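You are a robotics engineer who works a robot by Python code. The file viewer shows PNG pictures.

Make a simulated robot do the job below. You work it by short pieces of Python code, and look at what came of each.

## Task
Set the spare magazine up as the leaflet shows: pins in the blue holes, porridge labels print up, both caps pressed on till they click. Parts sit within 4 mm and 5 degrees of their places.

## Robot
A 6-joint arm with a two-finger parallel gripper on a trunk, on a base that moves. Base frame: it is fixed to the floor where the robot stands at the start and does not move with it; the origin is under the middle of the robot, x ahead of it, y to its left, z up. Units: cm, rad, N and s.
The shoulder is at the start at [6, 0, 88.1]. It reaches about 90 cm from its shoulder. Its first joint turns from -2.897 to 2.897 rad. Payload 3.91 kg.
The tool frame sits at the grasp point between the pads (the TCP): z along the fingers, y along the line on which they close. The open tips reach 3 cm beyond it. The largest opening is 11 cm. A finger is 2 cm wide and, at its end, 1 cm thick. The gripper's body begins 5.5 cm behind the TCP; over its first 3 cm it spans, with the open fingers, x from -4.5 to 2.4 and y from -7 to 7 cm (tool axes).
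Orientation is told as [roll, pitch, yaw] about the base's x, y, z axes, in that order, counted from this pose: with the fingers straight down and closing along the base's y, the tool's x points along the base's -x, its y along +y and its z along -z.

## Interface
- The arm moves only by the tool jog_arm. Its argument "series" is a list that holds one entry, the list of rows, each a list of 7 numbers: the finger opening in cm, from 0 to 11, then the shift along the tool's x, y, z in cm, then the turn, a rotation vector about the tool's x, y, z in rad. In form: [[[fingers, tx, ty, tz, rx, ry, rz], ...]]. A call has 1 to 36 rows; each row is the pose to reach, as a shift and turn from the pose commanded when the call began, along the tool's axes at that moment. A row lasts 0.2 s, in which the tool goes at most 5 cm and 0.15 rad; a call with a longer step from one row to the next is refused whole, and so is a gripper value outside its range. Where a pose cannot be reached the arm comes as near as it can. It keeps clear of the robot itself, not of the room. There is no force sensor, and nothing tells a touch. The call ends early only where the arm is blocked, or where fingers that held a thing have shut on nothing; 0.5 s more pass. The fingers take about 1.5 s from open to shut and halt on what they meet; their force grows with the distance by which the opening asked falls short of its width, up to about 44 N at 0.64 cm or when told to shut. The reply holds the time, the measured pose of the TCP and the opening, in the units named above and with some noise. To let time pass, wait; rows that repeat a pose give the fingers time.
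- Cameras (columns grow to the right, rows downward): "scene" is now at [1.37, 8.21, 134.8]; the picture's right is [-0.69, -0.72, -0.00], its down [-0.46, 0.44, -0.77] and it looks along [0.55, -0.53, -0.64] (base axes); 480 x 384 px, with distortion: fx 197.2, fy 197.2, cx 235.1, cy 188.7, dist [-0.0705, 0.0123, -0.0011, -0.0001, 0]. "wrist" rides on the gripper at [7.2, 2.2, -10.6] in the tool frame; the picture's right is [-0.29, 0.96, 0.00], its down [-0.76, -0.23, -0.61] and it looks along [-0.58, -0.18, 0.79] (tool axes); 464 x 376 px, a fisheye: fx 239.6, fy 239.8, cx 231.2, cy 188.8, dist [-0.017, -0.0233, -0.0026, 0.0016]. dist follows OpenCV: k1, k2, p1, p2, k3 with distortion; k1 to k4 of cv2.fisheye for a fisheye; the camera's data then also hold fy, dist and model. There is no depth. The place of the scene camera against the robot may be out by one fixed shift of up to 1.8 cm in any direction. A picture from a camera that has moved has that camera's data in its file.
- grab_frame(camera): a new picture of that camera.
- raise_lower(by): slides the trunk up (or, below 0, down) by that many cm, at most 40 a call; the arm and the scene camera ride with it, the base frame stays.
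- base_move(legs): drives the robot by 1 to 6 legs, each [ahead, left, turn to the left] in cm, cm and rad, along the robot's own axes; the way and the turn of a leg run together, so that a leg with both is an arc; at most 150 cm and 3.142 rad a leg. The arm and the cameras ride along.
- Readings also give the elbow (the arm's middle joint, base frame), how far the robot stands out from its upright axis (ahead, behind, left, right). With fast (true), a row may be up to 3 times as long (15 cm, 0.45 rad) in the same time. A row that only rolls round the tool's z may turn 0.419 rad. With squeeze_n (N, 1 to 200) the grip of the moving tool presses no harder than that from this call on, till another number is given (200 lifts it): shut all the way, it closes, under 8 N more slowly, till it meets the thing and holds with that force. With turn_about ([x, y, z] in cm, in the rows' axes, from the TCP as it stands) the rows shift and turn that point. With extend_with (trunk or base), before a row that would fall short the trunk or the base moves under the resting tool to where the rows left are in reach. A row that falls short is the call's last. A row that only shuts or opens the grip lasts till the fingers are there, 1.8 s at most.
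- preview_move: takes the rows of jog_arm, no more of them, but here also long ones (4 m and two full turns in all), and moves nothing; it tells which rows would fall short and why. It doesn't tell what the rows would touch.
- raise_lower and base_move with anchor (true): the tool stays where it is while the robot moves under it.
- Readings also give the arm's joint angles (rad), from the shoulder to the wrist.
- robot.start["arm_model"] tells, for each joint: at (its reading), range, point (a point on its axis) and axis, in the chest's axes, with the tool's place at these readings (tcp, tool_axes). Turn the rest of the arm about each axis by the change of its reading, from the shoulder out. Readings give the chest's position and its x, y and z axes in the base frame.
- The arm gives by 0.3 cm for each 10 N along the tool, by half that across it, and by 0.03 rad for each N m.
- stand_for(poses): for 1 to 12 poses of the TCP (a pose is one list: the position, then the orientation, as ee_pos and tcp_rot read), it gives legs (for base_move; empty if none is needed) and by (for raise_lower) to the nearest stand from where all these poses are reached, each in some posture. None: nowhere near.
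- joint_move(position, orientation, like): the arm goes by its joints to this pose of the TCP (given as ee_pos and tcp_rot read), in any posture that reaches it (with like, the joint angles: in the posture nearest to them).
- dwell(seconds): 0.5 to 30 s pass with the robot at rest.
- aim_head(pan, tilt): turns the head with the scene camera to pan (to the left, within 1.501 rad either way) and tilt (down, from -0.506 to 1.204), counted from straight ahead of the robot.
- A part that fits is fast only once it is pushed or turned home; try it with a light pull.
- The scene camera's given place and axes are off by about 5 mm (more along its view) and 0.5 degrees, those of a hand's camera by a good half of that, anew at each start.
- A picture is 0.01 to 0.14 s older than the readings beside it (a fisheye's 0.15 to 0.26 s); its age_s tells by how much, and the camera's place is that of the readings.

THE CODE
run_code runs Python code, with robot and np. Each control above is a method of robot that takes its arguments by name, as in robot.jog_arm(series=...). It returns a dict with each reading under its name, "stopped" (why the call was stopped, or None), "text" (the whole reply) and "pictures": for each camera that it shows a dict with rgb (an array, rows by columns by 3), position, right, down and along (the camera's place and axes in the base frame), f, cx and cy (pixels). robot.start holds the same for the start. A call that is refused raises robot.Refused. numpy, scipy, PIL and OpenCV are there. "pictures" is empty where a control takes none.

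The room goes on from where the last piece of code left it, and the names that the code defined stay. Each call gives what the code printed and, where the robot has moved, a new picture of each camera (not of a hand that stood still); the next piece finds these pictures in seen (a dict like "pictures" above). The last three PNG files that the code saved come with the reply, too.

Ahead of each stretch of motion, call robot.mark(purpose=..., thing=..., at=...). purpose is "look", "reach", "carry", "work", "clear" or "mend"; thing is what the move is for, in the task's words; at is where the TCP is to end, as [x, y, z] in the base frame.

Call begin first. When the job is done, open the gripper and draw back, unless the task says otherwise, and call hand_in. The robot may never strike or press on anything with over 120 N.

Request:
begin()

```text
The code runs in /workdir/runs/start0.
time_s: 0.0
ee_pos: [24.01, -40.59, 113.19]
tcp_rot: [0.001, 0.001, 0.0]
grip_width: 10.99
joint angles: [1.152, 0.431, 0.0, 0.709, 0.0, 2.004, -1.154]
elbow: [11.23, -11.64, 122.57]
trunk travel left (down, up): [-32.1, 26.9]
robot x, y, heading: [0.14, -0.3, -0.002]
stands out: [29.6, 29.6, 29.6, 47.5]
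chest position: [-0.06, -0.02, 88.08]
chest axes: [[1.0, 0.0, -0.0001], [0.0, 1.0, 0.0004], [0.0001, -0.0004, 1.0]]
head pan, tilt: [-0.761, 0.696]
at 0 s; pictures: scene, wrist
```

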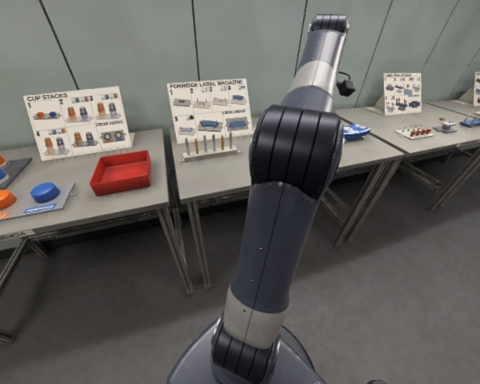

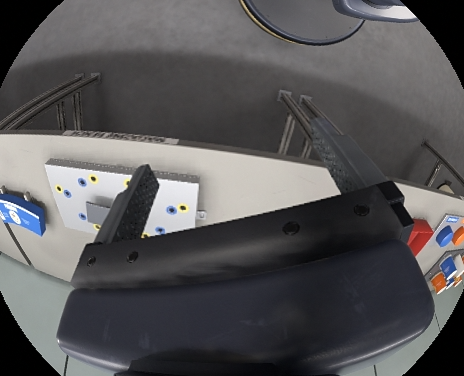

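```python
import cv2, json
from PIL import Image
s=robot.start
print({k:v for k,v in s.items() if k not in('pictures',)})
for k,p in s['pictures'].items():
    print(k,{a:b for a,b in p.items() if a!='rgb'})
def up(p,name,box=None,k=3):
    im=p['rgb'] if isinstance(p,dict) else p
    if box: im=im[box[1]:box[3],box[0]:box[2]]
    Image.fromarray(im).resize((im.shape[1]*k,im.shape[0]*k),Image.LANCZOS).save(name)
up(s['pictures']['scene'],'a.png',(150,60,280,180),8)
up(s['pictures']['wrist'],'b.png',None,3)
up(s['pictures']['scene'],'c.png',None,3)
```

```text
{'stopped': None, 'text': 'time_s: 0.0\nee_pos: [24.01, -40.59, 113.19]\ntcp_rot: [0.001, 0.001, 0.0]\ngrip_width: 10.99\njoint angles: [1.152, 0.431, 0.0, 0.709, 0.0, 2.004, -1.154]\nelbow: [11.23, -11.64, 122.57]\ntrunk travel left (down, up): [-32.1, 26.9]\nrobot x, y, heading: [0.14, -0.3, -0.002]\nstands out: [29.6, 29.6, 29.6, 47.5]\nchest position: [-0.06, -0.02, 88.08]\nchest axes: [[1.0, 0.0, -0.0001], [0.0, 1.0, 0.0004], [0.0001, -0.0004, 1.0]]\nhead pan, tilt: [-0.761, 0.696]', 'time_s': 0.0, 'ee_pos': [24.01, -40.59, 113.19], 'tcp_rot': [0.001, 0.001, 0.0], 'grip_width': 10.99, 'joint angles': [1.152, 0.431, 0.0, 0.709, 0.0, 2.004, -1.154], 'elbow': [11.23, -11.64, 122.57], 'trunk travel left (down, up)': [-32.1, 26.9], 'robot x, y, heading': [0.14, -0.3, -0.002], 'stands out': [29.6, 29.6, 29.6, 47.5], 'chest position': [-0.06, -0.02, 88.08], 'chest axes': [[1.0, 0.0, -0.0001], [0.0, 1.0, 0.0004], [0.0001, -0.0004, 1.0]], 'head pan, tilt': [-0.761, 0.696], 'arm_model': {'at': [1.15279, 0.43127, 0.0, 0.70825, -0.00087, 2.00277, -1.15384], 'range': [[-2.86234, 2.86234], [-1.46608, 2.05949], [0.0, 0.0], [0.03491, 2.6529], [-2.86234, 2.86234], [-2.00713, 2.00713], [-3.00197, 3.00197]], 'point': [[5.99, 0.03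, -16.55], [5.99, 0.04, 0.02], [7.84, -4.13, 9.94], [11.06, -11.36, 34.34], [15.53, -21.43, 36.12], [23.96, -40.4, 45.68], [23.95, -40.4, 38.68]], 'axis': [[0.0001, -0.0004, -1.0], [0.9139, 0.406, -0.0001], [0.0, 0.0, 0.0], [0.9139, 0.406, -0.0001], [0.3688, -0.83, 0.4185], [0.914, 0.4057, -0.0008], [-0.0009, -0.0001, -1.0]], 'slides': [False, False, False, False, False, False, False], 'tcp': [23.94, -40.4, 25.18], 'tool_axes': [[-1.0, -0.0008, 0.0009], [-0.0008, 1.0, -0.0001], [-0.0009, -0.0001, -1.0]]}}
scene {'position': array([  1.37,   8.21, 134.8 ]), 'right': array([-6.902e-01, -7.236e-01, -2.000e-04]), 'down': array([-0.4646,  0.4434, -0.7665]), 'along': array([ 0.5547, -0.5289, -0.6423]), 'f': 197.2, 'cx': 235.1, 'cy': 188.7, 'fy': 197.2, 'dist': array([-0.0705,  0.0123, -0.0011, -0.0001,  0.    ]), 'model': 'radial', 'age_s': 0.026}
wrist {'position': array([ 16.86, -38.36, 123.86]), 'right': array([2.900e-01, 9.571e-01, 3.000e-04]), 'down': array([ 0.7603, -0.2305,  0.6074]), 'along': array([ 0.5813, -0.1758, -0.7944]), 'f': 239.6, 'cx': 231.2, 'cy': 188.8, 'fy': 239.8, 'dist': array([-0.017 , -0.0233, -0.0026,  0.0016]), 'model': 'fisheye', 'age_s': 0.192}
at 0 s; pictures: a.png, b.png, c.png
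```

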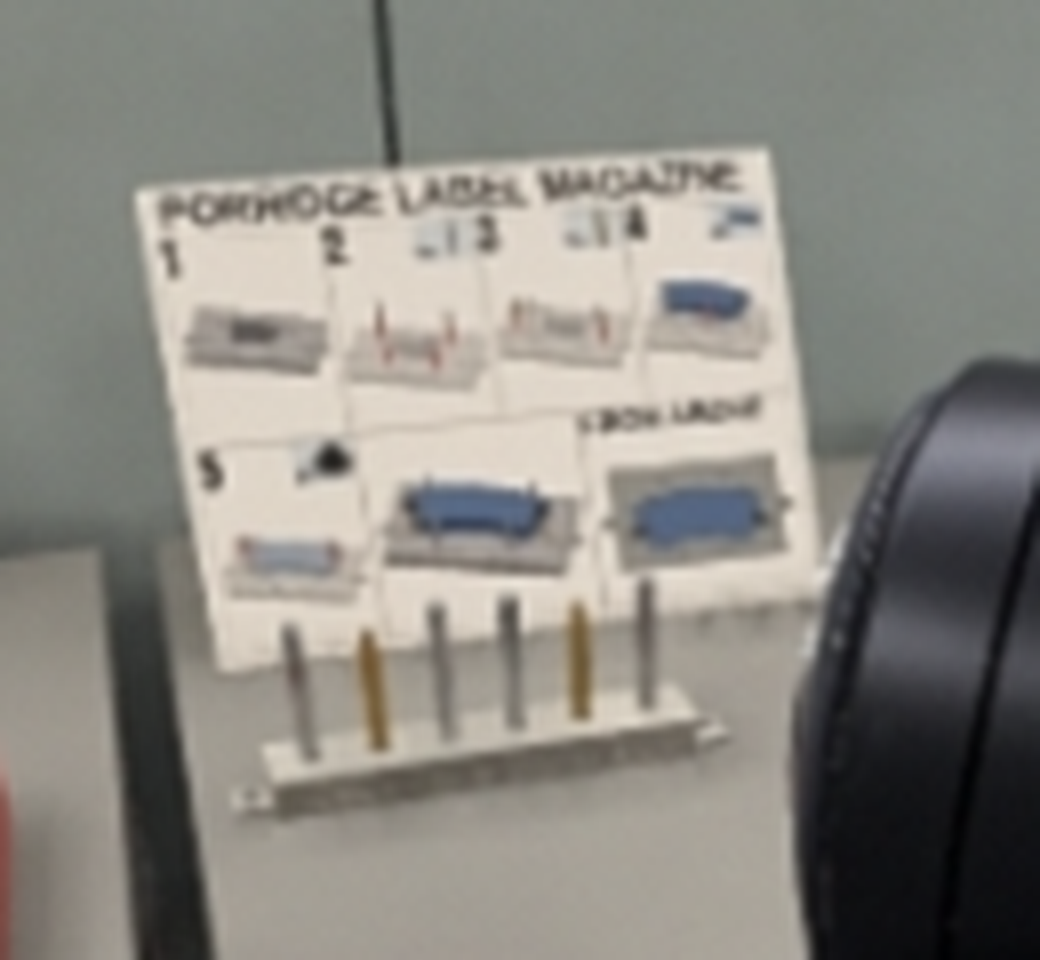

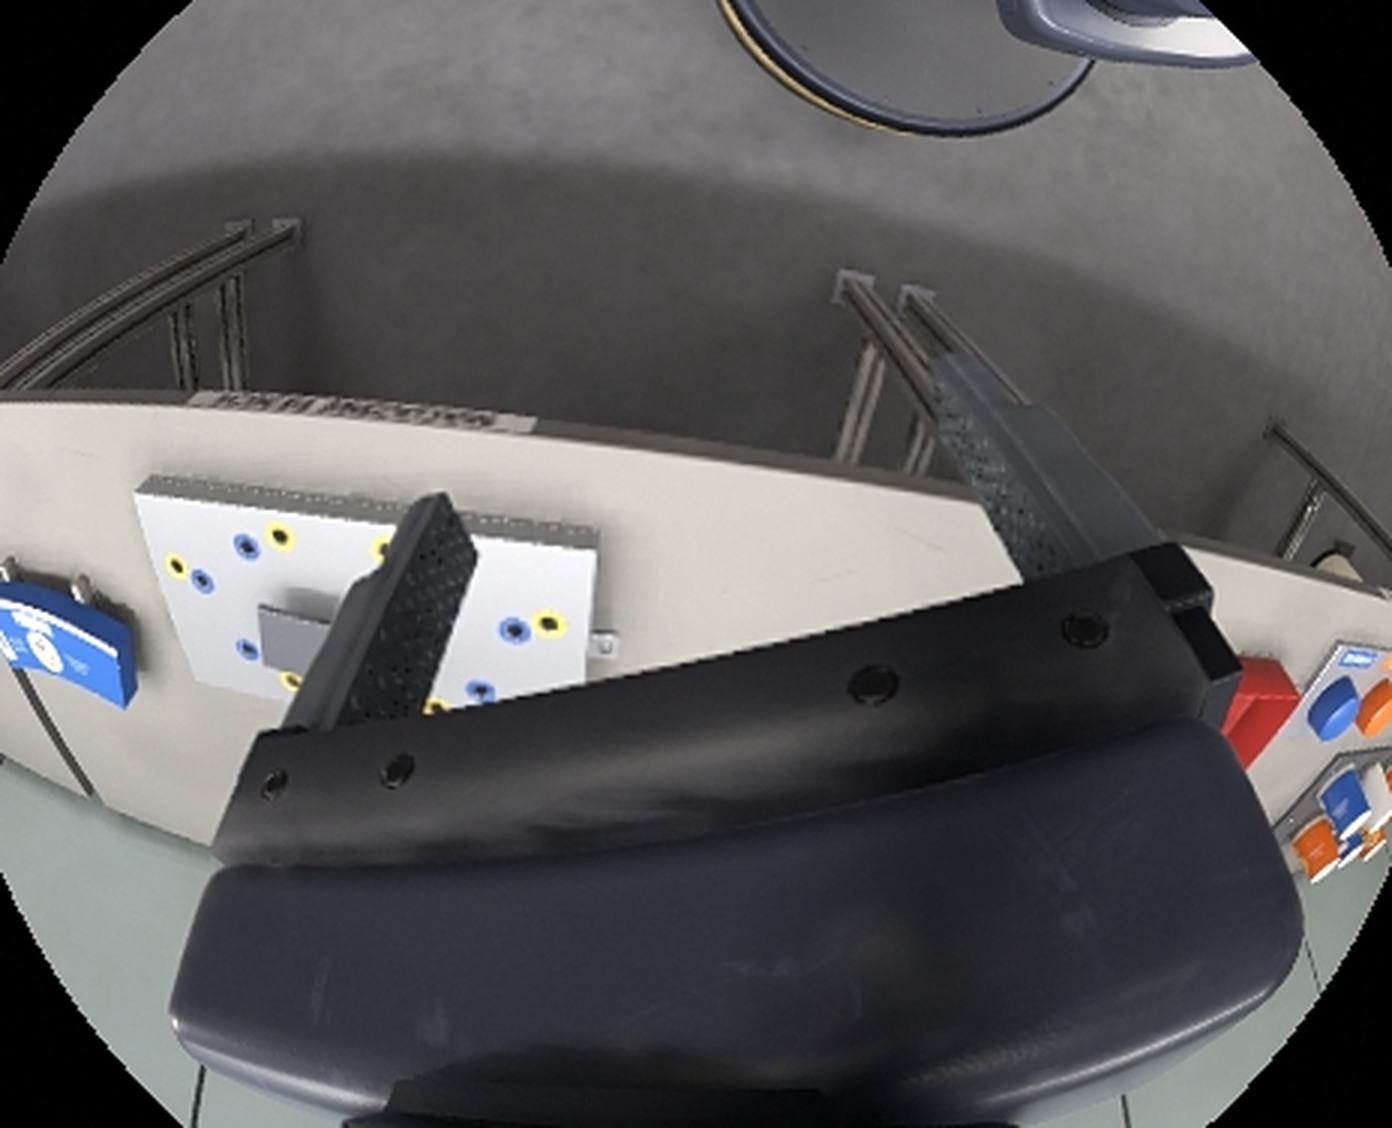

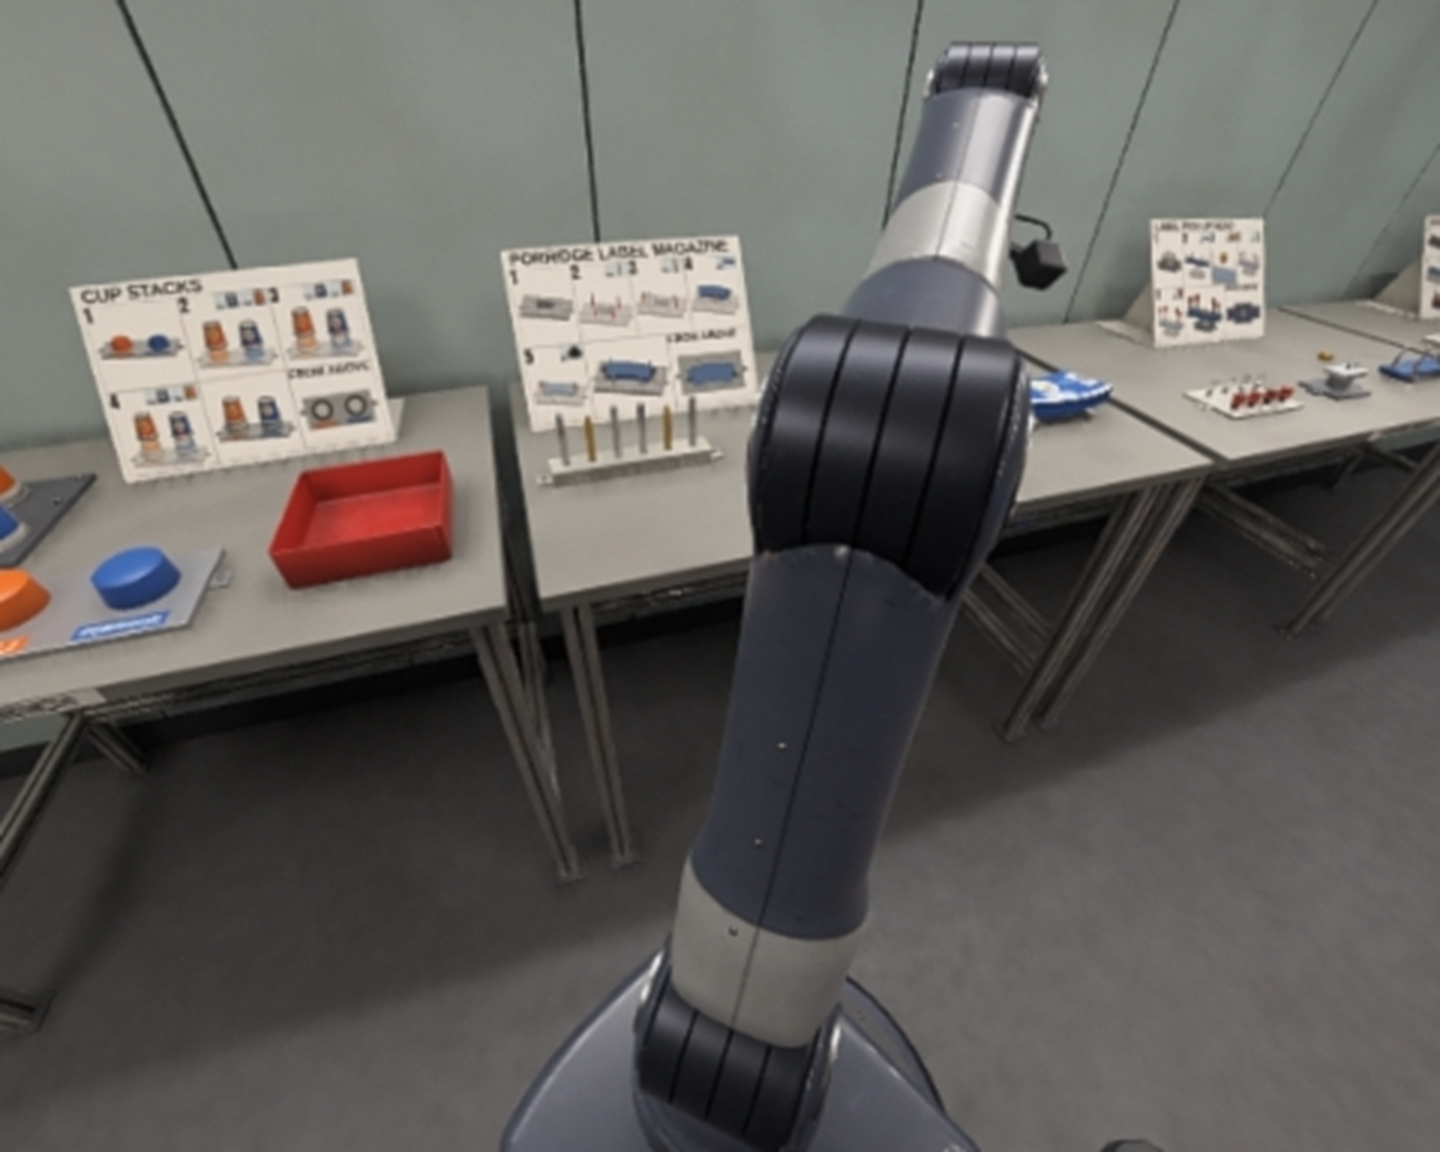

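```python
from scipy.spatial.transform import Rotation as Ro, Slerp
from scipy.optimize import least_squares
np.set_printoptions(precision=3,suppress=True,linewidth=160)
def KK(p): return np.array([[p['f'],0,p['cx']],[0,p.get('fy',p['f']),p['cy']],[0,0,1.]])
def RC(p): return np.array([p['right'],p['down'],p['along']]).T
def rays(p,uv):
    uv=np.array(uv,float).reshape(-1,1,2)
    if p['model']=='fisheye': n=cv2.fisheye.undistortPoints(uv,KK(p),np.array(p['dist'],float))
    else: n=cv2.undistortPointsIter(uv,KK(p),np.array(p['dist'],float),None,None,(3,50,1e-9))
    n=n.reshape(-1,2); d=np.c_[n,np.ones(len(n))]@RC(p).T
    return d/np.linalg.norm(d,axis=1)[:,None]
def proj(p,X):
    X=np.array(X,float).reshape(-1,3); c=(X-p['position'])@RC(p)
    D=p['dist']
    if p['model']=='fisheye':
        r=np.hypot(c[:,0],c[:,1])+1e-12; th=np.arctan2(r,c[:,2])
        td=th*(1+D[0]*th**2+D[1]*th**4+D[2]*th**6+D[3]*th**8)
        x=c[:,0]/r*td;y=c[:,1]/r*td
    else:
        a=c[:,0]/c[:,2];b=c[:,1]/c[:,2];r2=a*a+b*b
        k=1+D[0]*r2+D[1]*r2**2+D[4]*r2**3
        x=a*k+2*D[2]*a*b+D[3]*(r2+2*a*a); y=b*k+D[2]*(r2+2*b*b)+2*D[3]*a*b
    return np.c_[x*p['f']+p['cx'],y*p.get('fy',p['f'])+p['cy']]
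def onz(p,uv,z):
    d=rays(p,uv); t=(z-p['position'][2])/d[:,2]; return p['position']+d*t[:,None]
def tri(obs):
    A=np.zeros((3,3));b=np.zeros(3)
    for p,uv in obs:
        d=rays(p,uv)[0];M=np.eye(3)-np.outer(d,d);A+=M;b+=M@p['position']
    X=np.linalg.solve(A,b)
    return X,[np.round(proj(p,X)[0]-uv,1).tolist() for p,uv in obs]
S0=s['pictures']['scene'];W0=s['pictures']['wrist']
print(tri([(S0,(541/3,600/3)),(W0,(980/3,503/3))]))
print(onz(S0,[(622/3,860/3),(1015/3,735/3)],0), onz(W0,[(853/3,285/3),(285/3,232/3)],0))
for z in (72,75,78):
  print(z,onz(S0,np.array([(541,600),(1215,462),(520,385),(548,476),(718,450),(1080,395),(530,432),(758,405)])/3,z))
  print(onz(W0,np.array([(980,503),(135,493),(597,552),(195,682),(125,705)])/3,z+2))
```

```text
(array([ 62.392, -20.203,  70.333]), [[7.9, 7.1], [8.3, 14.1]])
[[  56.054  -17.959    0.   ]
 [   8.772 -114.196    0.   ]] [[  55.743  -20.623    0.   ]
 [   9.077 -116.595    0.   ]]
72 [[  67.296  -19.343   72.   ]
 [   3.071 -150.69    72.   ]
 [ 143.736  -59.552   72.   ]
 [  98.347  -40.035   72.   ]
 [  82.011  -72.489   72.   ]
 [  38.011 -164.086   72.   ]
 [ 118.001  -47.446   72.   ]
 [  91.383  -95.596   72.   ]]
[[  53.934  -23.632   74.   ]
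 [  27.27  -102.261   74.   ]
 [  49.418  -56.941   74.   ]
 [  52.636 -115.698   74.   ]
 [  53.614 -137.129   74.   ]]
75 [[  64.147  -18.027   75.   ]
 [   2.99  -143.099   75.   ]
 [ 136.935  -56.315   75.   ]
 [  93.715  -37.73    75.   ]
 [  78.159  -68.634   75.   ]
 [  36.26  -155.856   75.   ]
 [ 112.43   -44.787   75.   ]
 [  87.083  -90.637   75.   ]]
[[  51.704  -24.518   77.   ]
 [  26.644  -98.417   77.   ]
 [  47.459  -55.823   77.   ]
 [  50.484 -111.045   77.   ]
 [  51.402 -131.186   77.   ]]
78 [[  60.998  -16.711   78.   ]
 [   2.908 -135.508   78.   ]
 [ 130.134  -53.078   78.   ]
 [  89.082  -35.425   78.   ]
 [  74.306  -64.779   78.   ]
 [  34.51  -147.625   78.   ]
 [ 106.858  -42.128   78.   ]
 [  82.783  -85.678   78.   ]]
[[  49.473  -25.404   80.   ]
 [  26.017  -94.572   80.   ]
 [  45.5    -54.705   80.   ]
 [  48.331 -106.391   80.   ]
 [  49.191 -125.243   80.   ]]
at 0 s; pictures: none, as the robot has not moved
```

```python
for z in (82,84,86,88,90):
    a=onz(S0,np.array([(541,600),(750,555),(1020,503),(1212,462)])/3,z)
    b=onz(W0,np.array([(975,503),(760,462),(540,432),(190,405),(20,402)])/3,z)
    out=[]
    for q in (a,b):
        c=q[:,:2].mean(0);u,sv,vt=np.linalg.svd(q[:,:2]-c);n=vt[1]*np.sign(vt[1][0]);out.append((round(np.arctan2(n[1],n[0]),3),round(n@c,1)))
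    print(z,out)
h=-0.452;N=np.array([np.cos(h),np.sin(h),0]);L=np.array([-np.sin(h),np.cos(h),0])
def nl(X): X=np.array(X,float).reshape(-1,3); return np.c_[X@N,X@L,X[:,2]]
print(nl(onz(S0,np.array([(541,600),(1215,462),(520,385),(530,432),(758,405)])/3,87)))
print(nl(onz(S0,np.array([(566,463),(693,444),(1080,395)])/3,90)))
print(nl(onz(W0,np.array([(135,493),(597,552),(195,682),(125,705)])/3,90)))
```

```text
82 [(np.float64(-0.456), np.float64(57.8)), (np.float64(-0.454), np.float64(54.4))]
84 [(np.float64(-0.456), np.float64(55.5)), (np.float64(-0.454), np.float64(53.3))]
86 [(np.float64(-0.456), np.float64(53.2)), (np.float64(-0.454), np.float64(52.2))]
88 [(np.float64(-0.456), np.float64(50.9)), (np.float64(-0.454), np.float64(51.2))]
90 [(np.float64(-0.456), np.float64(48.6)), (np.float64(-0.454), np.float64(50.1))]
[[  51.947   11.035   87.   ]
 [  51.636 -100.251   87.   ]
 [ 117.653    8.915   87.   ]
 [  96.007    8.649   87.   ]
 [  93.789  -33.169   87.   ]]
[[ 77.838   4.251  90.   ]
 [ 77.561 -15.559  90.   ]
 [ 74.844 -91.168  90.   ]]
[[ 57.234 -63.094  90.   ]
 [ 57.322 -28.838  90.   ]
 [ 76.716 -63.778  90.   ]
 [ 83.67  -76.581  90.   ]]
at 0 s; pictures: none, as the robot has not moved
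```

```python
h=-0.455;N=np.array([np.cos(h),np.sin(h),0]);L=np.array([-np.sin(h),np.cos(h),0]);Z=np.array([0,0,1.])
def W(n,l,z): return n*N+l*L+z*Z
def leg_to(cur,xy,hd):
    d=np.array(xy[:2])-np.array(cur[:2]);c,s_=np.cos(cur[2]),np.sin(cur[2])
    d=np.array([c*d[0]+s_*d[1],-s_*d[0]+c*d[1]]);th=hd-cur[2]
    if abs(th)<1e-4: return [float(d[0]),float(d[1]),0.]
    V=np.array([[np.sin(th),-(1-np.cos(th))],[1-np.cos(th),np.sin(th)]])/th
    v=np.linalg.solve(V,d);return [float(v[0]),float(v[1]),float(th)]
lg=leg_to(s['robot x, y, heading'],W(19,-29,0),h);print(lg)
robot.mark(purpose="reach",thing="pins and spare magazine",at=W(19+24,-29-40.4,113.2).tolist())
r=robot.base_move(legs=[lg]);print(r['text'])
r=robot.aim_head(pan=-0.25,tilt=0.68);print(r['text'])
S1=robot.grab_frame(camera='scene')['pictures']['scene'];W1=robot.grab_frame(camera='wrist')['pictures']['wrist']
up(S1,'a.png');up(W1,'b.png')
```

```text
[11.899395497585425, -32.543143271989585, -0.453]
time_s: 2.5
ee_pos: [8.22, -80.76, 113.15]
tcp_rot: [0.001, 0.002, -0.451]
grip_width: 10.99
joint angles: [1.152, 0.431, 0.0, 0.709, 0.0, 2.004, -1.154]
elbow: [9.43, -49.26, 122.6]
trunk travel left (down, up): [-32.1, 26.9]
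robot x, y, heading: [4.5, -33.82, -0.452]
stands out: [29.6, 29.6, 29.6, 47.5]
chest position: [4.22, -34.05, 88.04]
chest axes: [[0.9002, -0.4355, -0.0001], [0.4355, 0.9002, 0.0005], [-0.0001, -0.0005, 1.0]]
head pan, tilt: [-0.761, 0.696]
time_s: 3.8
ee_pos: [8.24, -80.74, 113.16]
tcp_rot: [0.001, 0.002, -0.451]
grip_width: 10.99
joint angles: [1.152, 0.431, 0.0, 0.709, 0.0, 2.002, -1.154]
elbow: [9.43, -49.26, 122.6]
trunk travel left (down, up): [-32.1, 26.9]
robot x, y, heading: [4.5, -33.82, -0.452]
stands out: [29.6, 29.6, 29.6, 47.5]
chest position: [4.22, -34.03, 88.04]
chest axes: [[0.9003, -0.4352, -0.0001], [0.4352, 0.9003, 0.0004], [-0.0001, -0.0004, 1.0]]
head pan, tilt: [-0.25, 0.681]
at 4 s; pictures: scene, wrist, a.png, b.png
```

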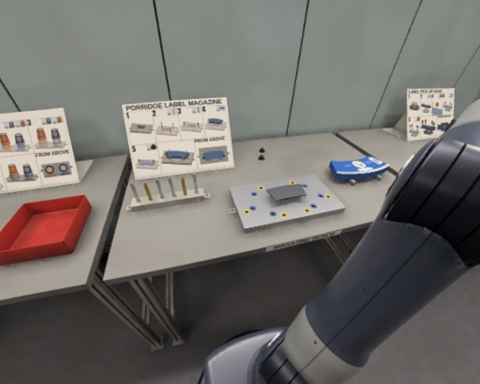

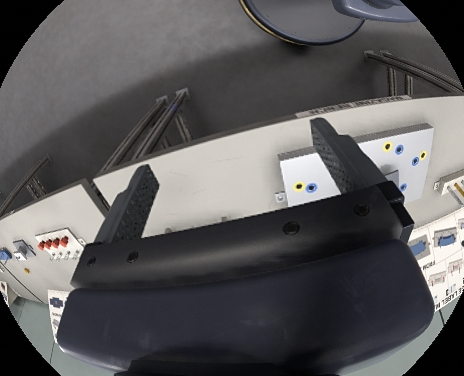

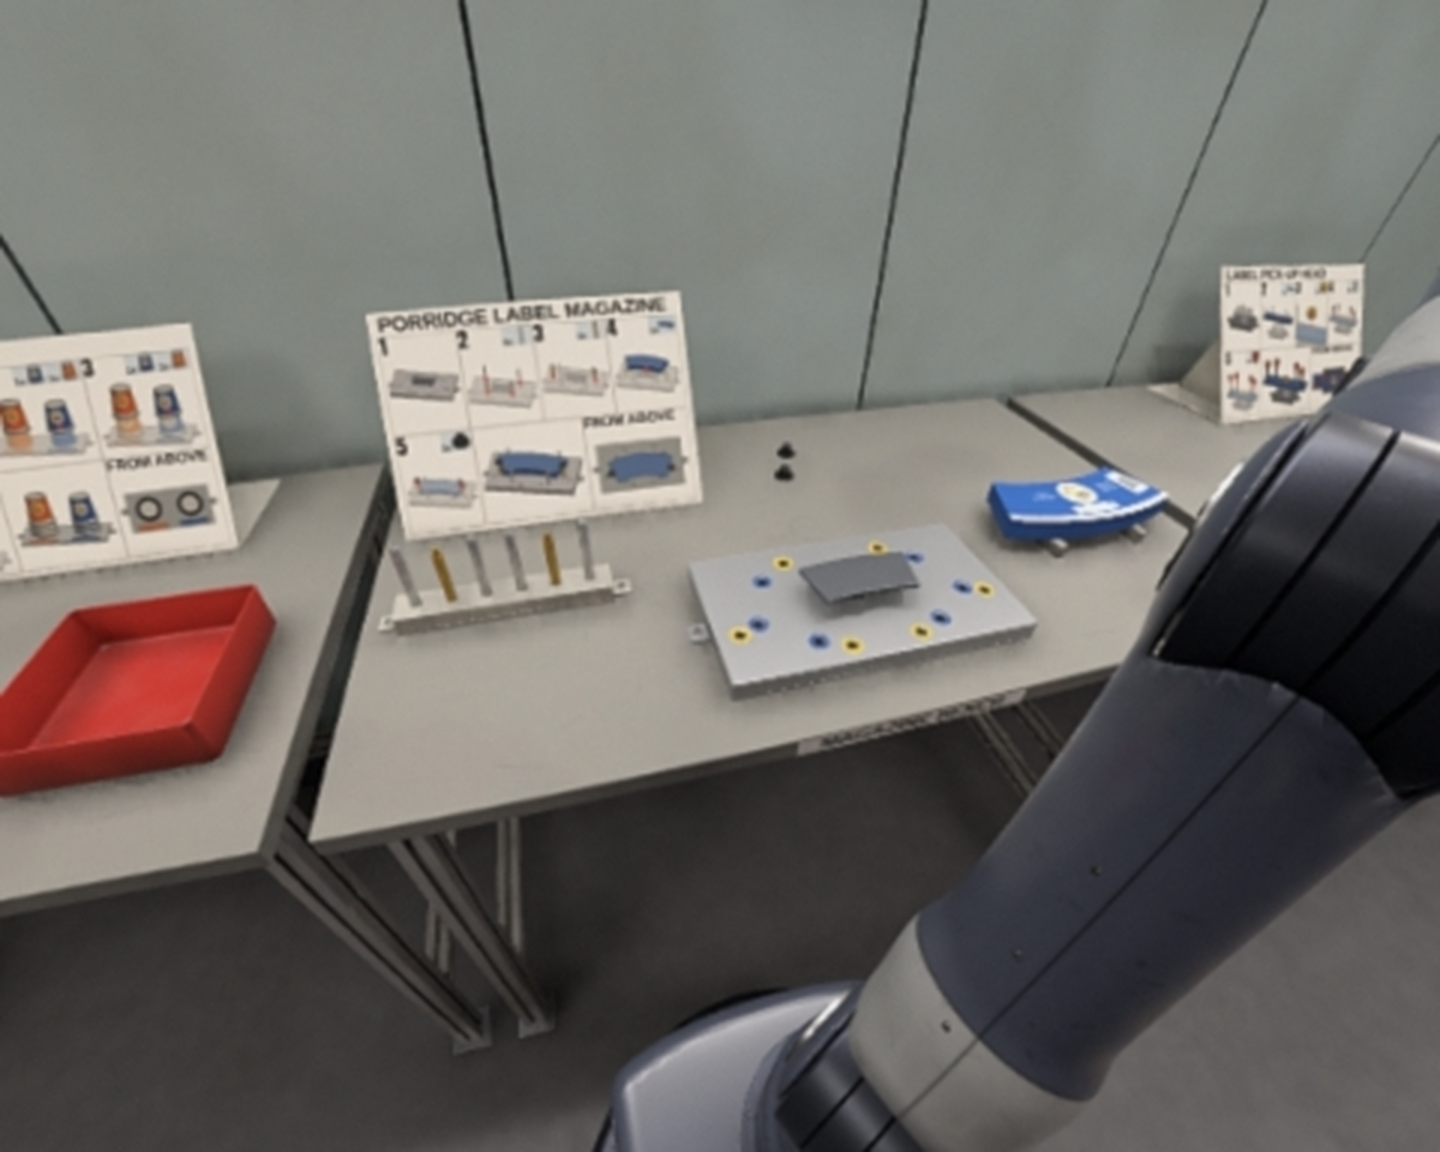

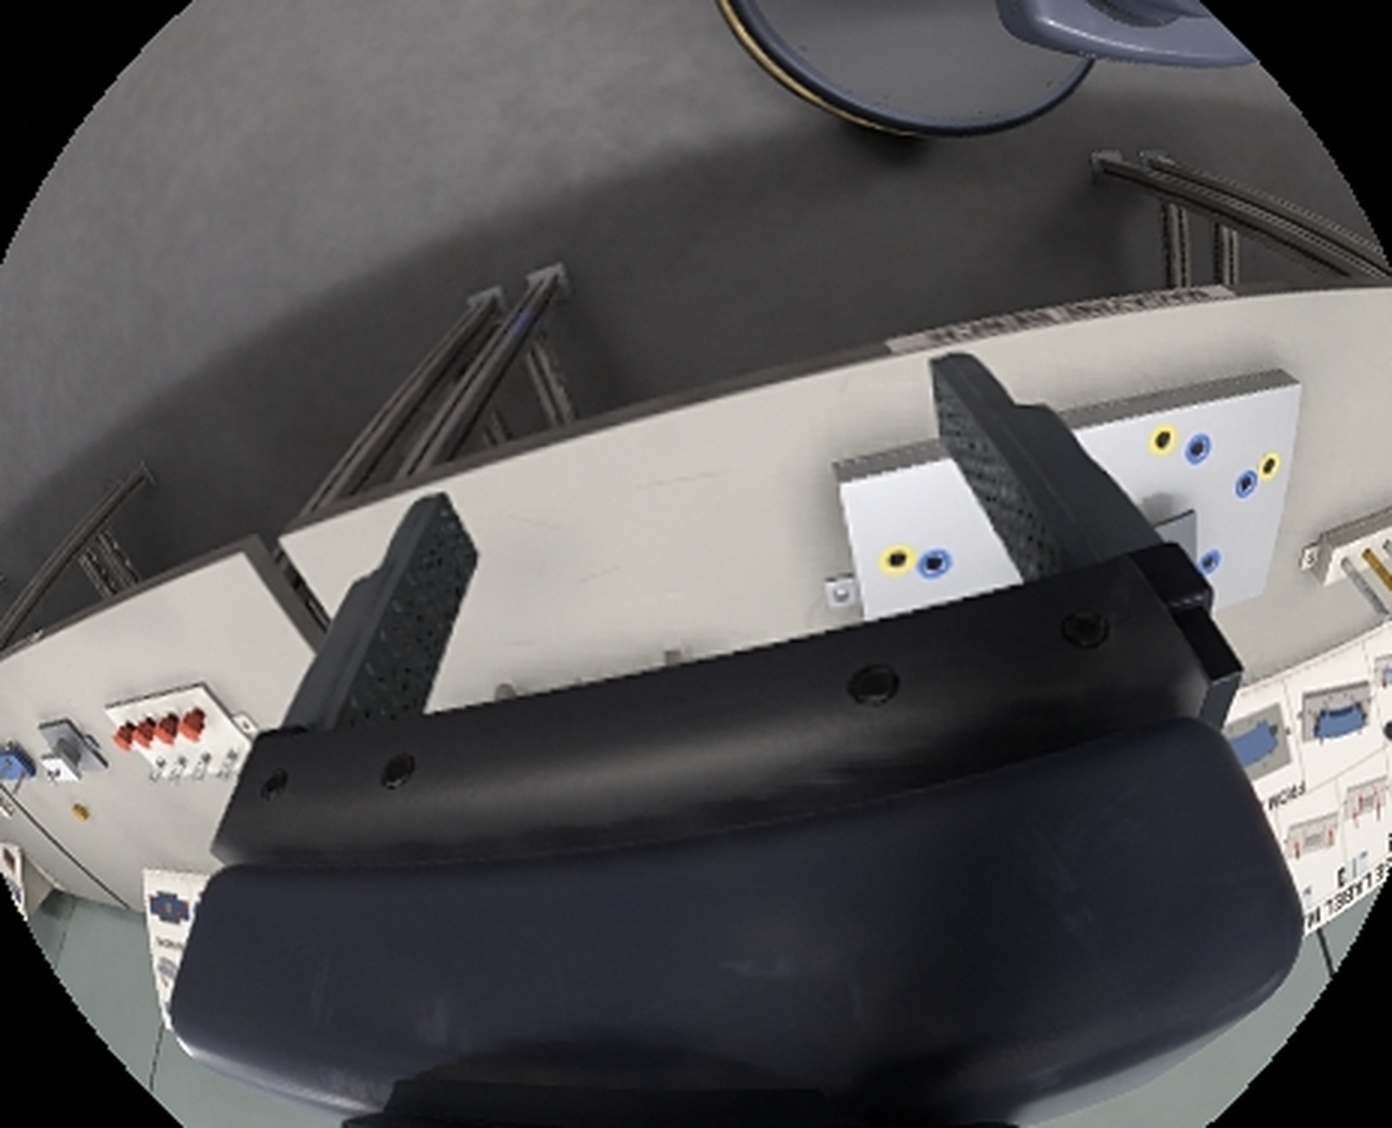

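```python
def snap(cam,n=6):
    rs=[robot.grab_frame(camera=cam) for _ in range(n)]
    ps=[r['pictures'][cam] for r in rs]
    p=dict(ps[-1]);p['rgb']=np.mean([q['rgb'].astype(float) for q in ps],0).round().astype(np.uint8)
    for k in('position','right','down','along'): p[k]=np.mean([q[k] for q in ps],0)
    p['sd']=np.std([q['position'] for q in ps],0)
    p['r']=rs[-1].copy();p['r'].pop('pictures')
    if 'ee_pos' in rs[0]:
        p['ee']=np.mean([r['ee_pos'] for r in rs],0);p['rot']=np.mean([r['tcp_rot'] for r in rs],0)
    return p
S1=snap('scene',12);W1=snap('wrist',12)
print(S1['sd'],W1['sd'],S1['r'])
up(S1,'a.png',(115,90,245,215),9);up(S1,'b.png',(220,135,400,240),8);up(W1,'c.png',(380,150,464,320),7)
```

```text
[0. 0. 0.] [0. 0. 0.] {'stopped': None, 'text': 'taken', 'taken': ''}
at 4 s; pictures: a.png, b.png, c.png
```

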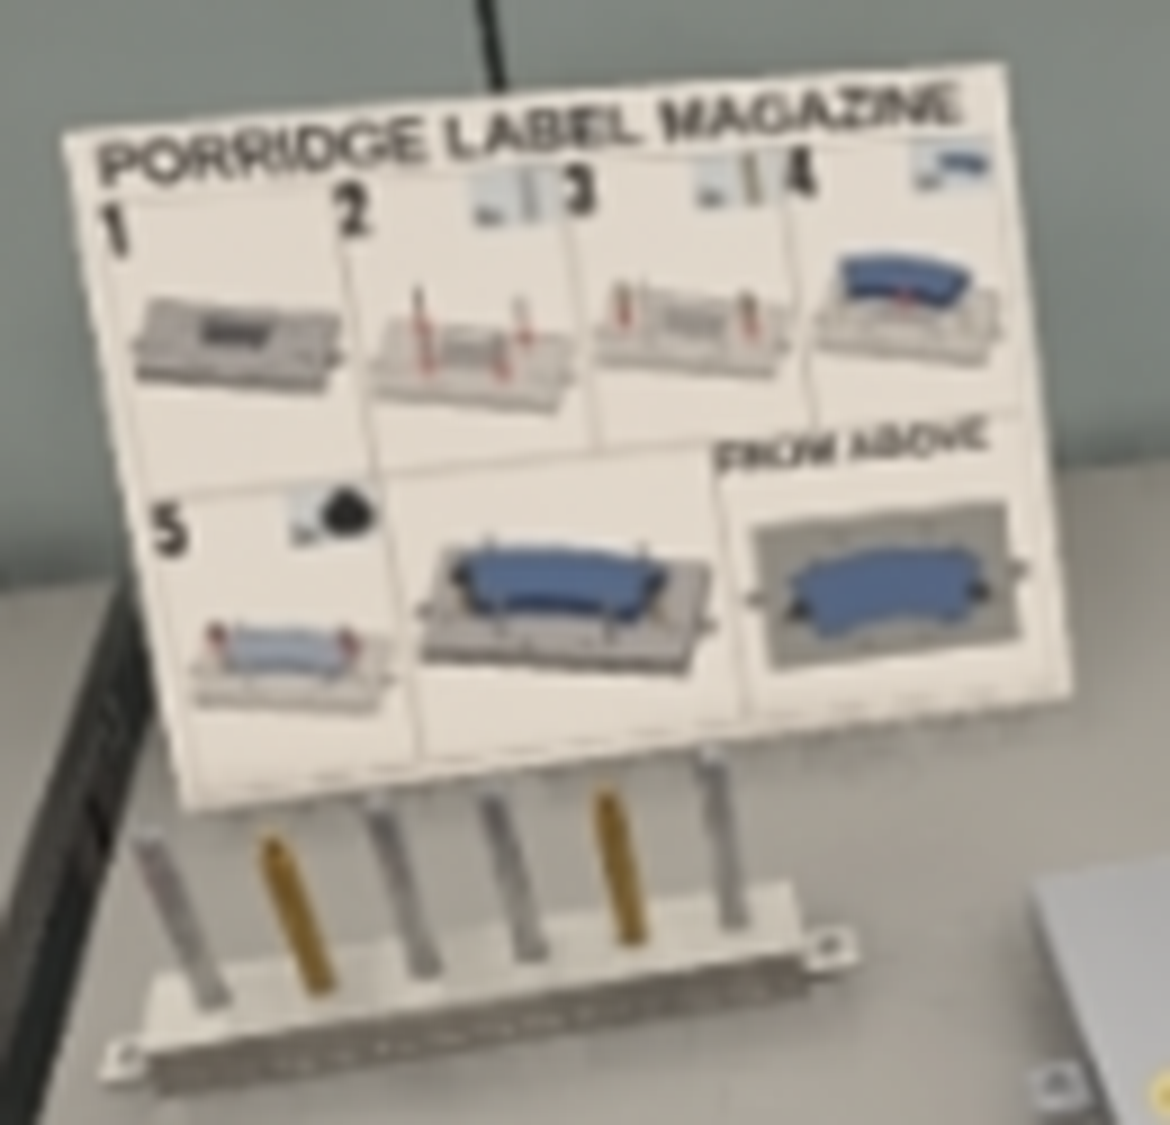

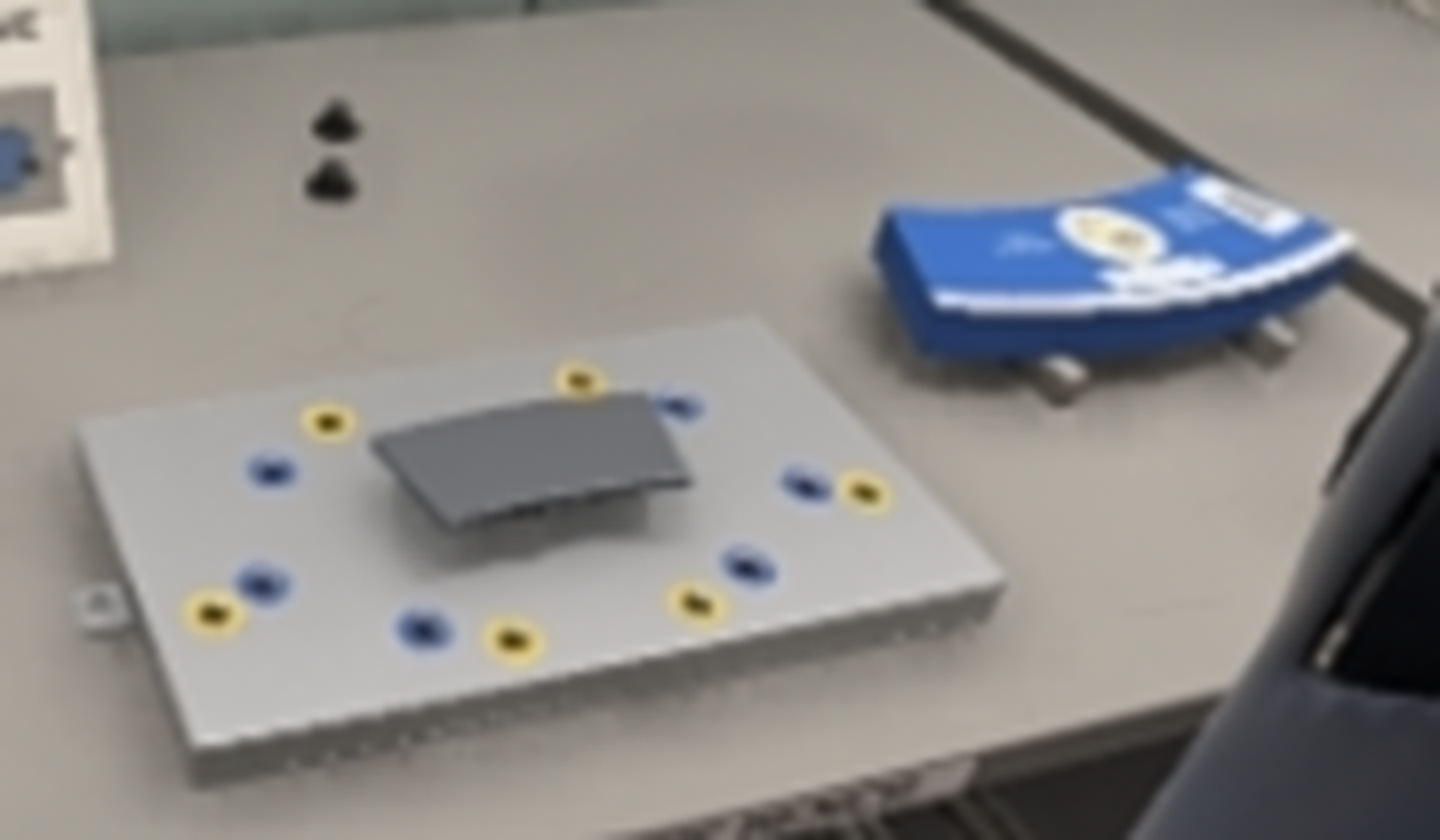

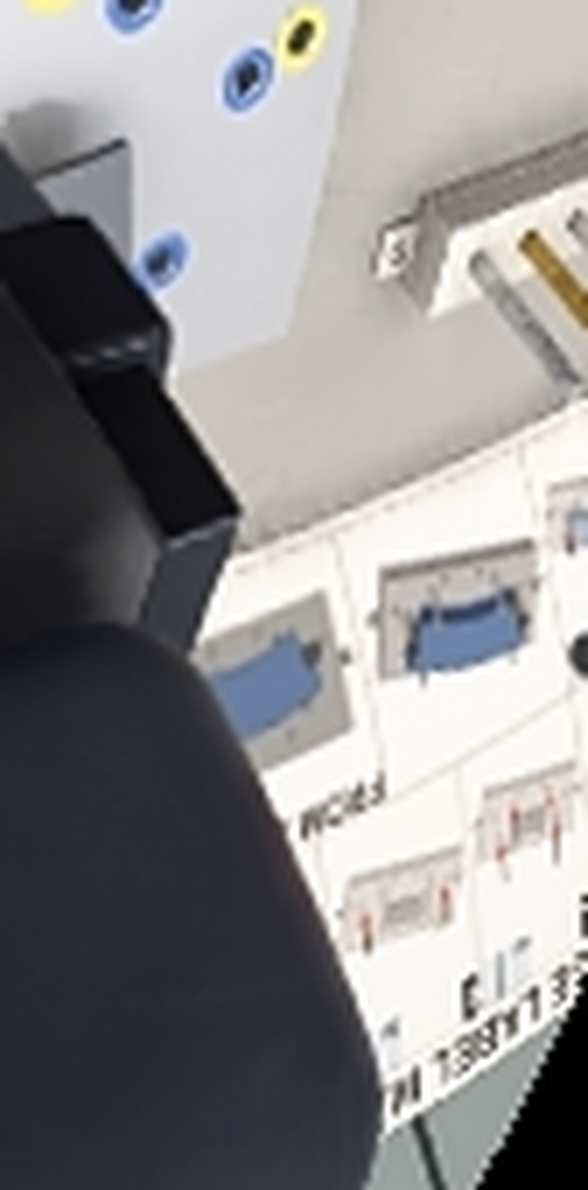

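```python
def px(x,y,k=3,box=(0,0)): return np.array([(x+.5)/k-.5+box[0],(y+.5)/k-.5+box[1]])
def T(name,obs):
    X,e=tri(obs);print(name,nl(X)[0],e);return X
T('left blue',[(W0,px(515,630)),(W1,px(1246,484))])
T('left yel',[(W0,px(548,623)),(W1,px(1269,466))])
T('right blue',[(W0,px(202,580)),(W1,px(934,563))])
T('right yel',[(W0,px(177,566)),(W1,px(897,558))])
T('backleft blue',[(W0,px(481,691)),(W1,px(1209,561))])
T('corner FR',[(W0,px(135,493)),(W1,px(839,484))])
T('corner FL',[(W0,px(597,552)),(W1,px(1301,384))])
b=(220,135);a=(115,90)
HS={'L':(262,585),'R':(806,486),'FL':(424,630),'FR':(748,567),'BL':(272,471),'BR':(678,406)}
for k,v in HS.items(): print(k,nl(onz(S1,px(*v,8,b),90)))
T('left blue',[(S1,px(262,585,8,b)),(W1,px(1246,484))])
for i,(t0,t1,b0,b1) in enumerate([((290,622),(147,835),(310,755),(215,1000)),((366,630),(270,840),(378,745),(320,988)),((435,600),(376,803),(445,735),(427,970)),((508,592),(490,790),(514,725),(532,955)),((577,602),(606,792),(581,715),(633,938)),((645,575),(711,757),(647,703),(735,922))]):
    T('top%d'%i,[(S0,px(*t0,8,(150,60))),(S1,px(*t1,9,a))]);T('bot%d'%i,[(S0,px(*b0,8,(150,60))),(S1,px(*b1,9,a))])
print('caps',nl(onz(S1,[px(331,187,8,b),px(336,127,8,b)],88)))
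print('labels',nl(onz(S1,[px(*q,8,b) for q in[(890,210),(938,310),(1358,242),(1185,165)]],93)))
T('leaf TL',[(S0,px(135,188,8,(150,60))),(S1,px(62,132,9,a))])
T('leaf TR',[(S0,px(770,148,8,(150,60))),(S1,px(1005,62,9,a))])
T('leaf BL',[(S0,px(218,672,8,(150,60))),(S1,px(187,810,9,a))])
```

```text
left blue [ 65.967 -33.966  88.265] [[0.0, -0.7], [0.2, 0.6]]
left yel [ 64.821 -31.67   88.352] [[0.0, -0.7], [0.2, 0.6]]
right blue [ 65.83  -59.796  88.354] [[0.0, -0.7], [0.2, 0.8]]
right yel [ 64.801 -62.167  88.327] [[0.0, -0.9], [0.3, 1.1]]
backleft blue [ 72.545 -36.645  88.352] [[0.1, -1.1], [0.3, 1.0]]
corner FR [ 58.495 -64.877  88.153] [[0.0, -0.9], [0.3, 1.0]]
corner FL [ 58.504 -28.829  88.191] [[0.0, -0.9], [0.2, 0.7]]
L [[ 65.739 -32.474  90.   ]]
R [[ 65.675 -57.672  90.   ]]
FL [[ 61.757 -37.893  90.   ]]
FR [[ 61.733 -52.366  90.   ]]
BL [[ 72.444 -35.102  90.   ]]
BR [[ 72.248 -55.011  90.   ]]
left blue [ 67.014 -33.177  87.771] [[0.5, 1.8], [0.8, 2.6]]
top0 [78.568  4.417 97.814] [[0.1, 0.2], [-0.2, -0.3]]
bot0 [78.931  4.537 89.556] [[0.1, 0.1], [-0.1, -0.1]]
top1 [78.712  0.463 96.714] [[0.1, 0.2], [-0.1, -0.2]]
bot1 [78.793  0.625 89.528] [[0.2, 0.2], [-0.2, -0.3]]
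top2 [78.589 -3.504 97.848] [[0.2, 0.4], [-0.3, -0.4]]
bot2 [79.27  -3.346 89.223] [[0.2, 0.2], [-0.2, -0.3]]
top3 [78.426 -7.54  97.817] [[0.2, 0.3], [-0.3, -0.4]]
bot3 [79.134 -7.429 89.263] [[0.2, 0.2], [-0.2, -0.3]]
top4 [ 79.197 -11.55   96.397] [[0.1, 0.2], [-0.2, -0.2]]
bot4 [ 79.045 -11.438  89.345] [[0.1, 0.1], [-0.1, -0.1]]
top5 [ 78.962 -15.553  97.521] [[0.2, 0.3], [-0.3, -0.4]]
bot5 [ 78.833 -15.481  89.561] [[0.1, 0.2], [-0.2, -0.2]]
caps [[ 98.376 -47.424  88.   ]
 [105.315 -50.278  88.   ]]
labels [[ 81.232 -71.92   93.   ]
 [ 72.583 -68.52   93.   ]
 [ 72.63  -94.932  93.   ]
 [ 81.606 -91.706  93.   ]]
leaf TL [110.452   8.261 113.623] [[-0.0, -0.0], [0.0, 0.0]]
leaf TR [111.024 -34.131 113.158] [[-0.0, -0.1], [0.0, 0.1]]
leaf BL [96.5    8.79  86.901] [[0.1, 0.1], [-0.1, -0.2]]
at 4 s; pictures: none, as the robot has not moved
```

```python
R0=Ro.from_matrix(np.diag([-1.,1,-1]))
def rot_of(rpy): return Ro.from_euler('xyz',rpy)*R0
def YAW(deg): return rot_of([0,0,h+np.radians(deg)])
ST={}
def upd(r):
    if 'ee_pos' in r:
        ST['p']=np.array(r['ee_pos'],float);ST['R']=rot_of(r['tcp_rot']);ST['w']=r['grip_width'];ST['r']=r
    return r
def show(r):
    e=(ST['R']*R0.inv()).as_euler('xyz')
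    print('t',r.get('time_s'),'nlz',nl(ST['p'])[0],'rp',e[:2],'yaw',round(np.degrees(e[2]-h),2),'w',ST['w'],'q',r['joint angles'],'trunk',r['trunk travel left (down, up)'],'stopped',r['stopped'])
upd(r);ST['g']=11.
def plan(wps,v=4.2,w=0.135,blend=4.,acc=1.6,p0=None,Rs=None):
    # wps: list of (pos, rot or None, grip or None); returns world poses, one per row
    P=[ST['p'] if p0 is None else p0];Rr=[ST['R'] if Rs is None else Rs];G=[ST['g']]
    for p,R,g in wps:
        P.append(np.array(p,float));Rr.append(Rr[-1] if R is None else R);G.append(G[-1] if g is None else g)
    P=np.array(P);n=len(P)-1;u=np.linspace(0,n,400*n+1)
    X=np.array([np.interp(u,range(n+1),P[:,k]) for k in range(3)]).T
    bl=blend if hasattr(blend,'__len__') else [blend]*(n-1)
    for i in range(1,n):
        l0=np.linalg.norm(P[i]-P[i-1]);l1=np.linalg.norm(P[i+1]-P[i])
        if min(l0,l1)<1e-3 or bl[i-1]<=0: continue
        f0=min(.5,bl[i-1]/l0);f1=min(.5,bl[i-1]/l1)
        A=P[i]+(P[i-1]-P[i])*f0;B=P[i]+(P[i+1]-P[i])*f1
        m=(u>=i-f0)&(u<=i+f1);t=np.interp(u[m],[i-f0,i,i+f1],[0,.5,1])[:,None]
        X[m]=(1-t)**2*A+2*t*(1-t)*P[i]+t*t*B
    sl=Slerp(range(n+1),Ro.concatenate(Rr));Q=sl(u)
    c=np.maximum(np.linalg.norm(np.diff(X,axis=0),axis=1)/v,(Q[1:]*Q[:-1].inv()).magnitude()/w)+1e-9
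    C=np.r_[0,np.cumsum(c)];tot=C[-1]
    m=max(2,int(np.ceil(tot+acc)));tt=np.linspace(0,m,m*50+1)
    a=min(acc,m/2);vel=np.minimum(1,np.minimum(tt,m-tt)/a);sc=np.cumsum(vel);sc=sc/sc[-1]*tot
    uu=np.interp(sc[50::50],C,u);uu[-1]=n
    return [(np.array([np.interp(x,u,X[:,k]) for k in range(3)]),sl(x),float(np.interp(x,range(n+1),G))) for x in uu]
def torows(poses,p0,R_):
    return [[float(g)]+R_.inv().apply(p-p0).tolist()+(R_.inv()*R).as_rotvec().tolist() for p,R,g in poses]
def run(poses,cmd=False,**kw):
    p0,R_=(ST['cp'],ST['cR']) if cmd else (ST['p'],ST['R'])
    r=robot.jog_arm(series=[torows(poses,p0,R_)],**kw);upd(r)
    ST['cp'],ST['cR'],ST['g']=poses[-1];show(r);return r
def go(wps,cmd=False,kw={},**k):
    if cmd: k.update(p0=ST['cp'],Rs=ST['cR'])
    return run(plan(wps,**k),cmd,**kw)
def prev(wps,**k):
    ps=plan(wps,**k);r=robot.preview_move(series=[torows(ps,ST['p'],ST['R'])]);print(len(ps),r['text']);return r
def grip(g,**kw):
    r=robot.jog_arm(series=[[[g,0,0,0,0,0,0]]],**kw);upd(r);ST['g']=g;show(r);return r
PIC={}
def look(name,scene=True):
    w=snap('wrist',5);w['ee']=ST['p'].copy();w['R']=ST['R'];w['q']=ST['r']['joint angles'];PIC['W'+name]=w
    if scene: PIC['S'+name]=snap('scene',8)
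    return w
W0['ee']=np.array(s['ee_pos']);W0['R']=rot_of(s['tcp_rot']);W1['ee']=ST['p'].copy();W1['R']=ST['R']
PIC.update(W0=W0,W1=W1,S0=S0,S1=S1)
robot.mark(purpose="reach",thing="first steel pin",at=W(78,-16.5,96).tolist())
r=upd(robot.raise_lower(by=19,anchor=True));show(r)
PIC['S2']=snap('scene',10)
prev([(W(63,-57,110),YAW(90),None)])
up(PIC['S2'],'a.png')
```

```text
t 7.2 nlz [ 42.985 -69.089 113.08 ] rp [0.001 0.002] yaw 0.23 w 10.99 q [1.15, 0.403, 0.0, 1.321, 0.0, 1.417, -1.152] trunk [-51.1, 7.9] stopped None
14 every row is in reach
at 7 s; pictures: scene, wrist, a.png
```

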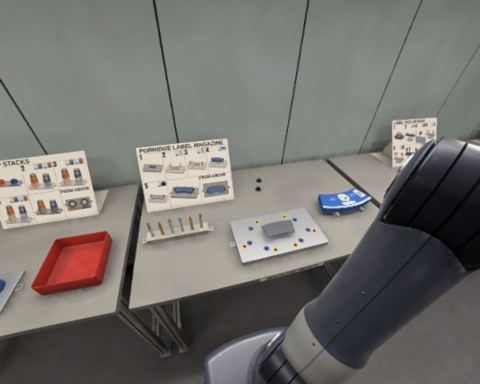

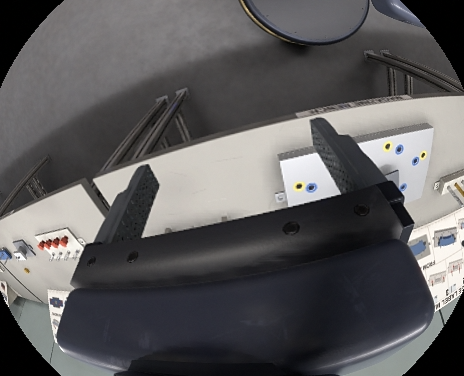

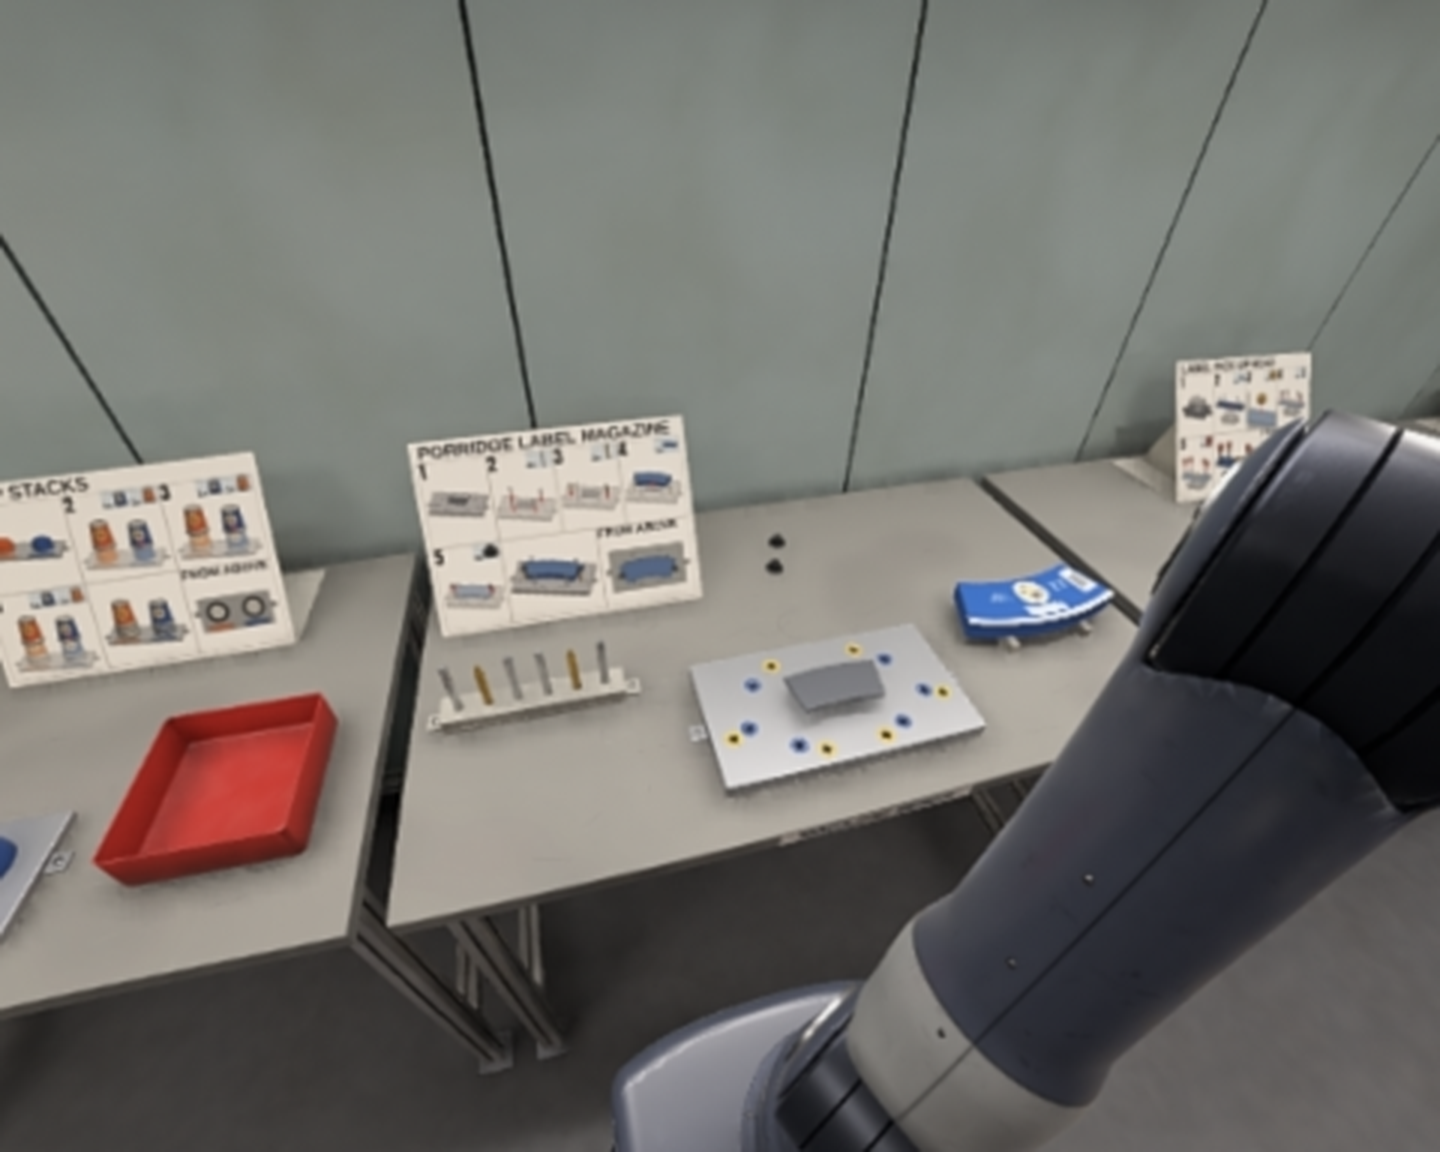

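```python
go([(W(63,-56,110),YAW(90),None)])
up(look('3'),'a.png');up(PIC['S3'],'b.png')
```

```text
t 10.9 nlz [ 62.877 -55.727 110.19 ] rp [0.    0.001] yaw 89.95 w 10.99 q [0.623, 0.49, 0.0, 1.29, 0.0, 1.36, -2.187] trunk [-51.1, 7.9] stopped None
at 11 s; pictures: scene, wrist, a.png, b.png
```

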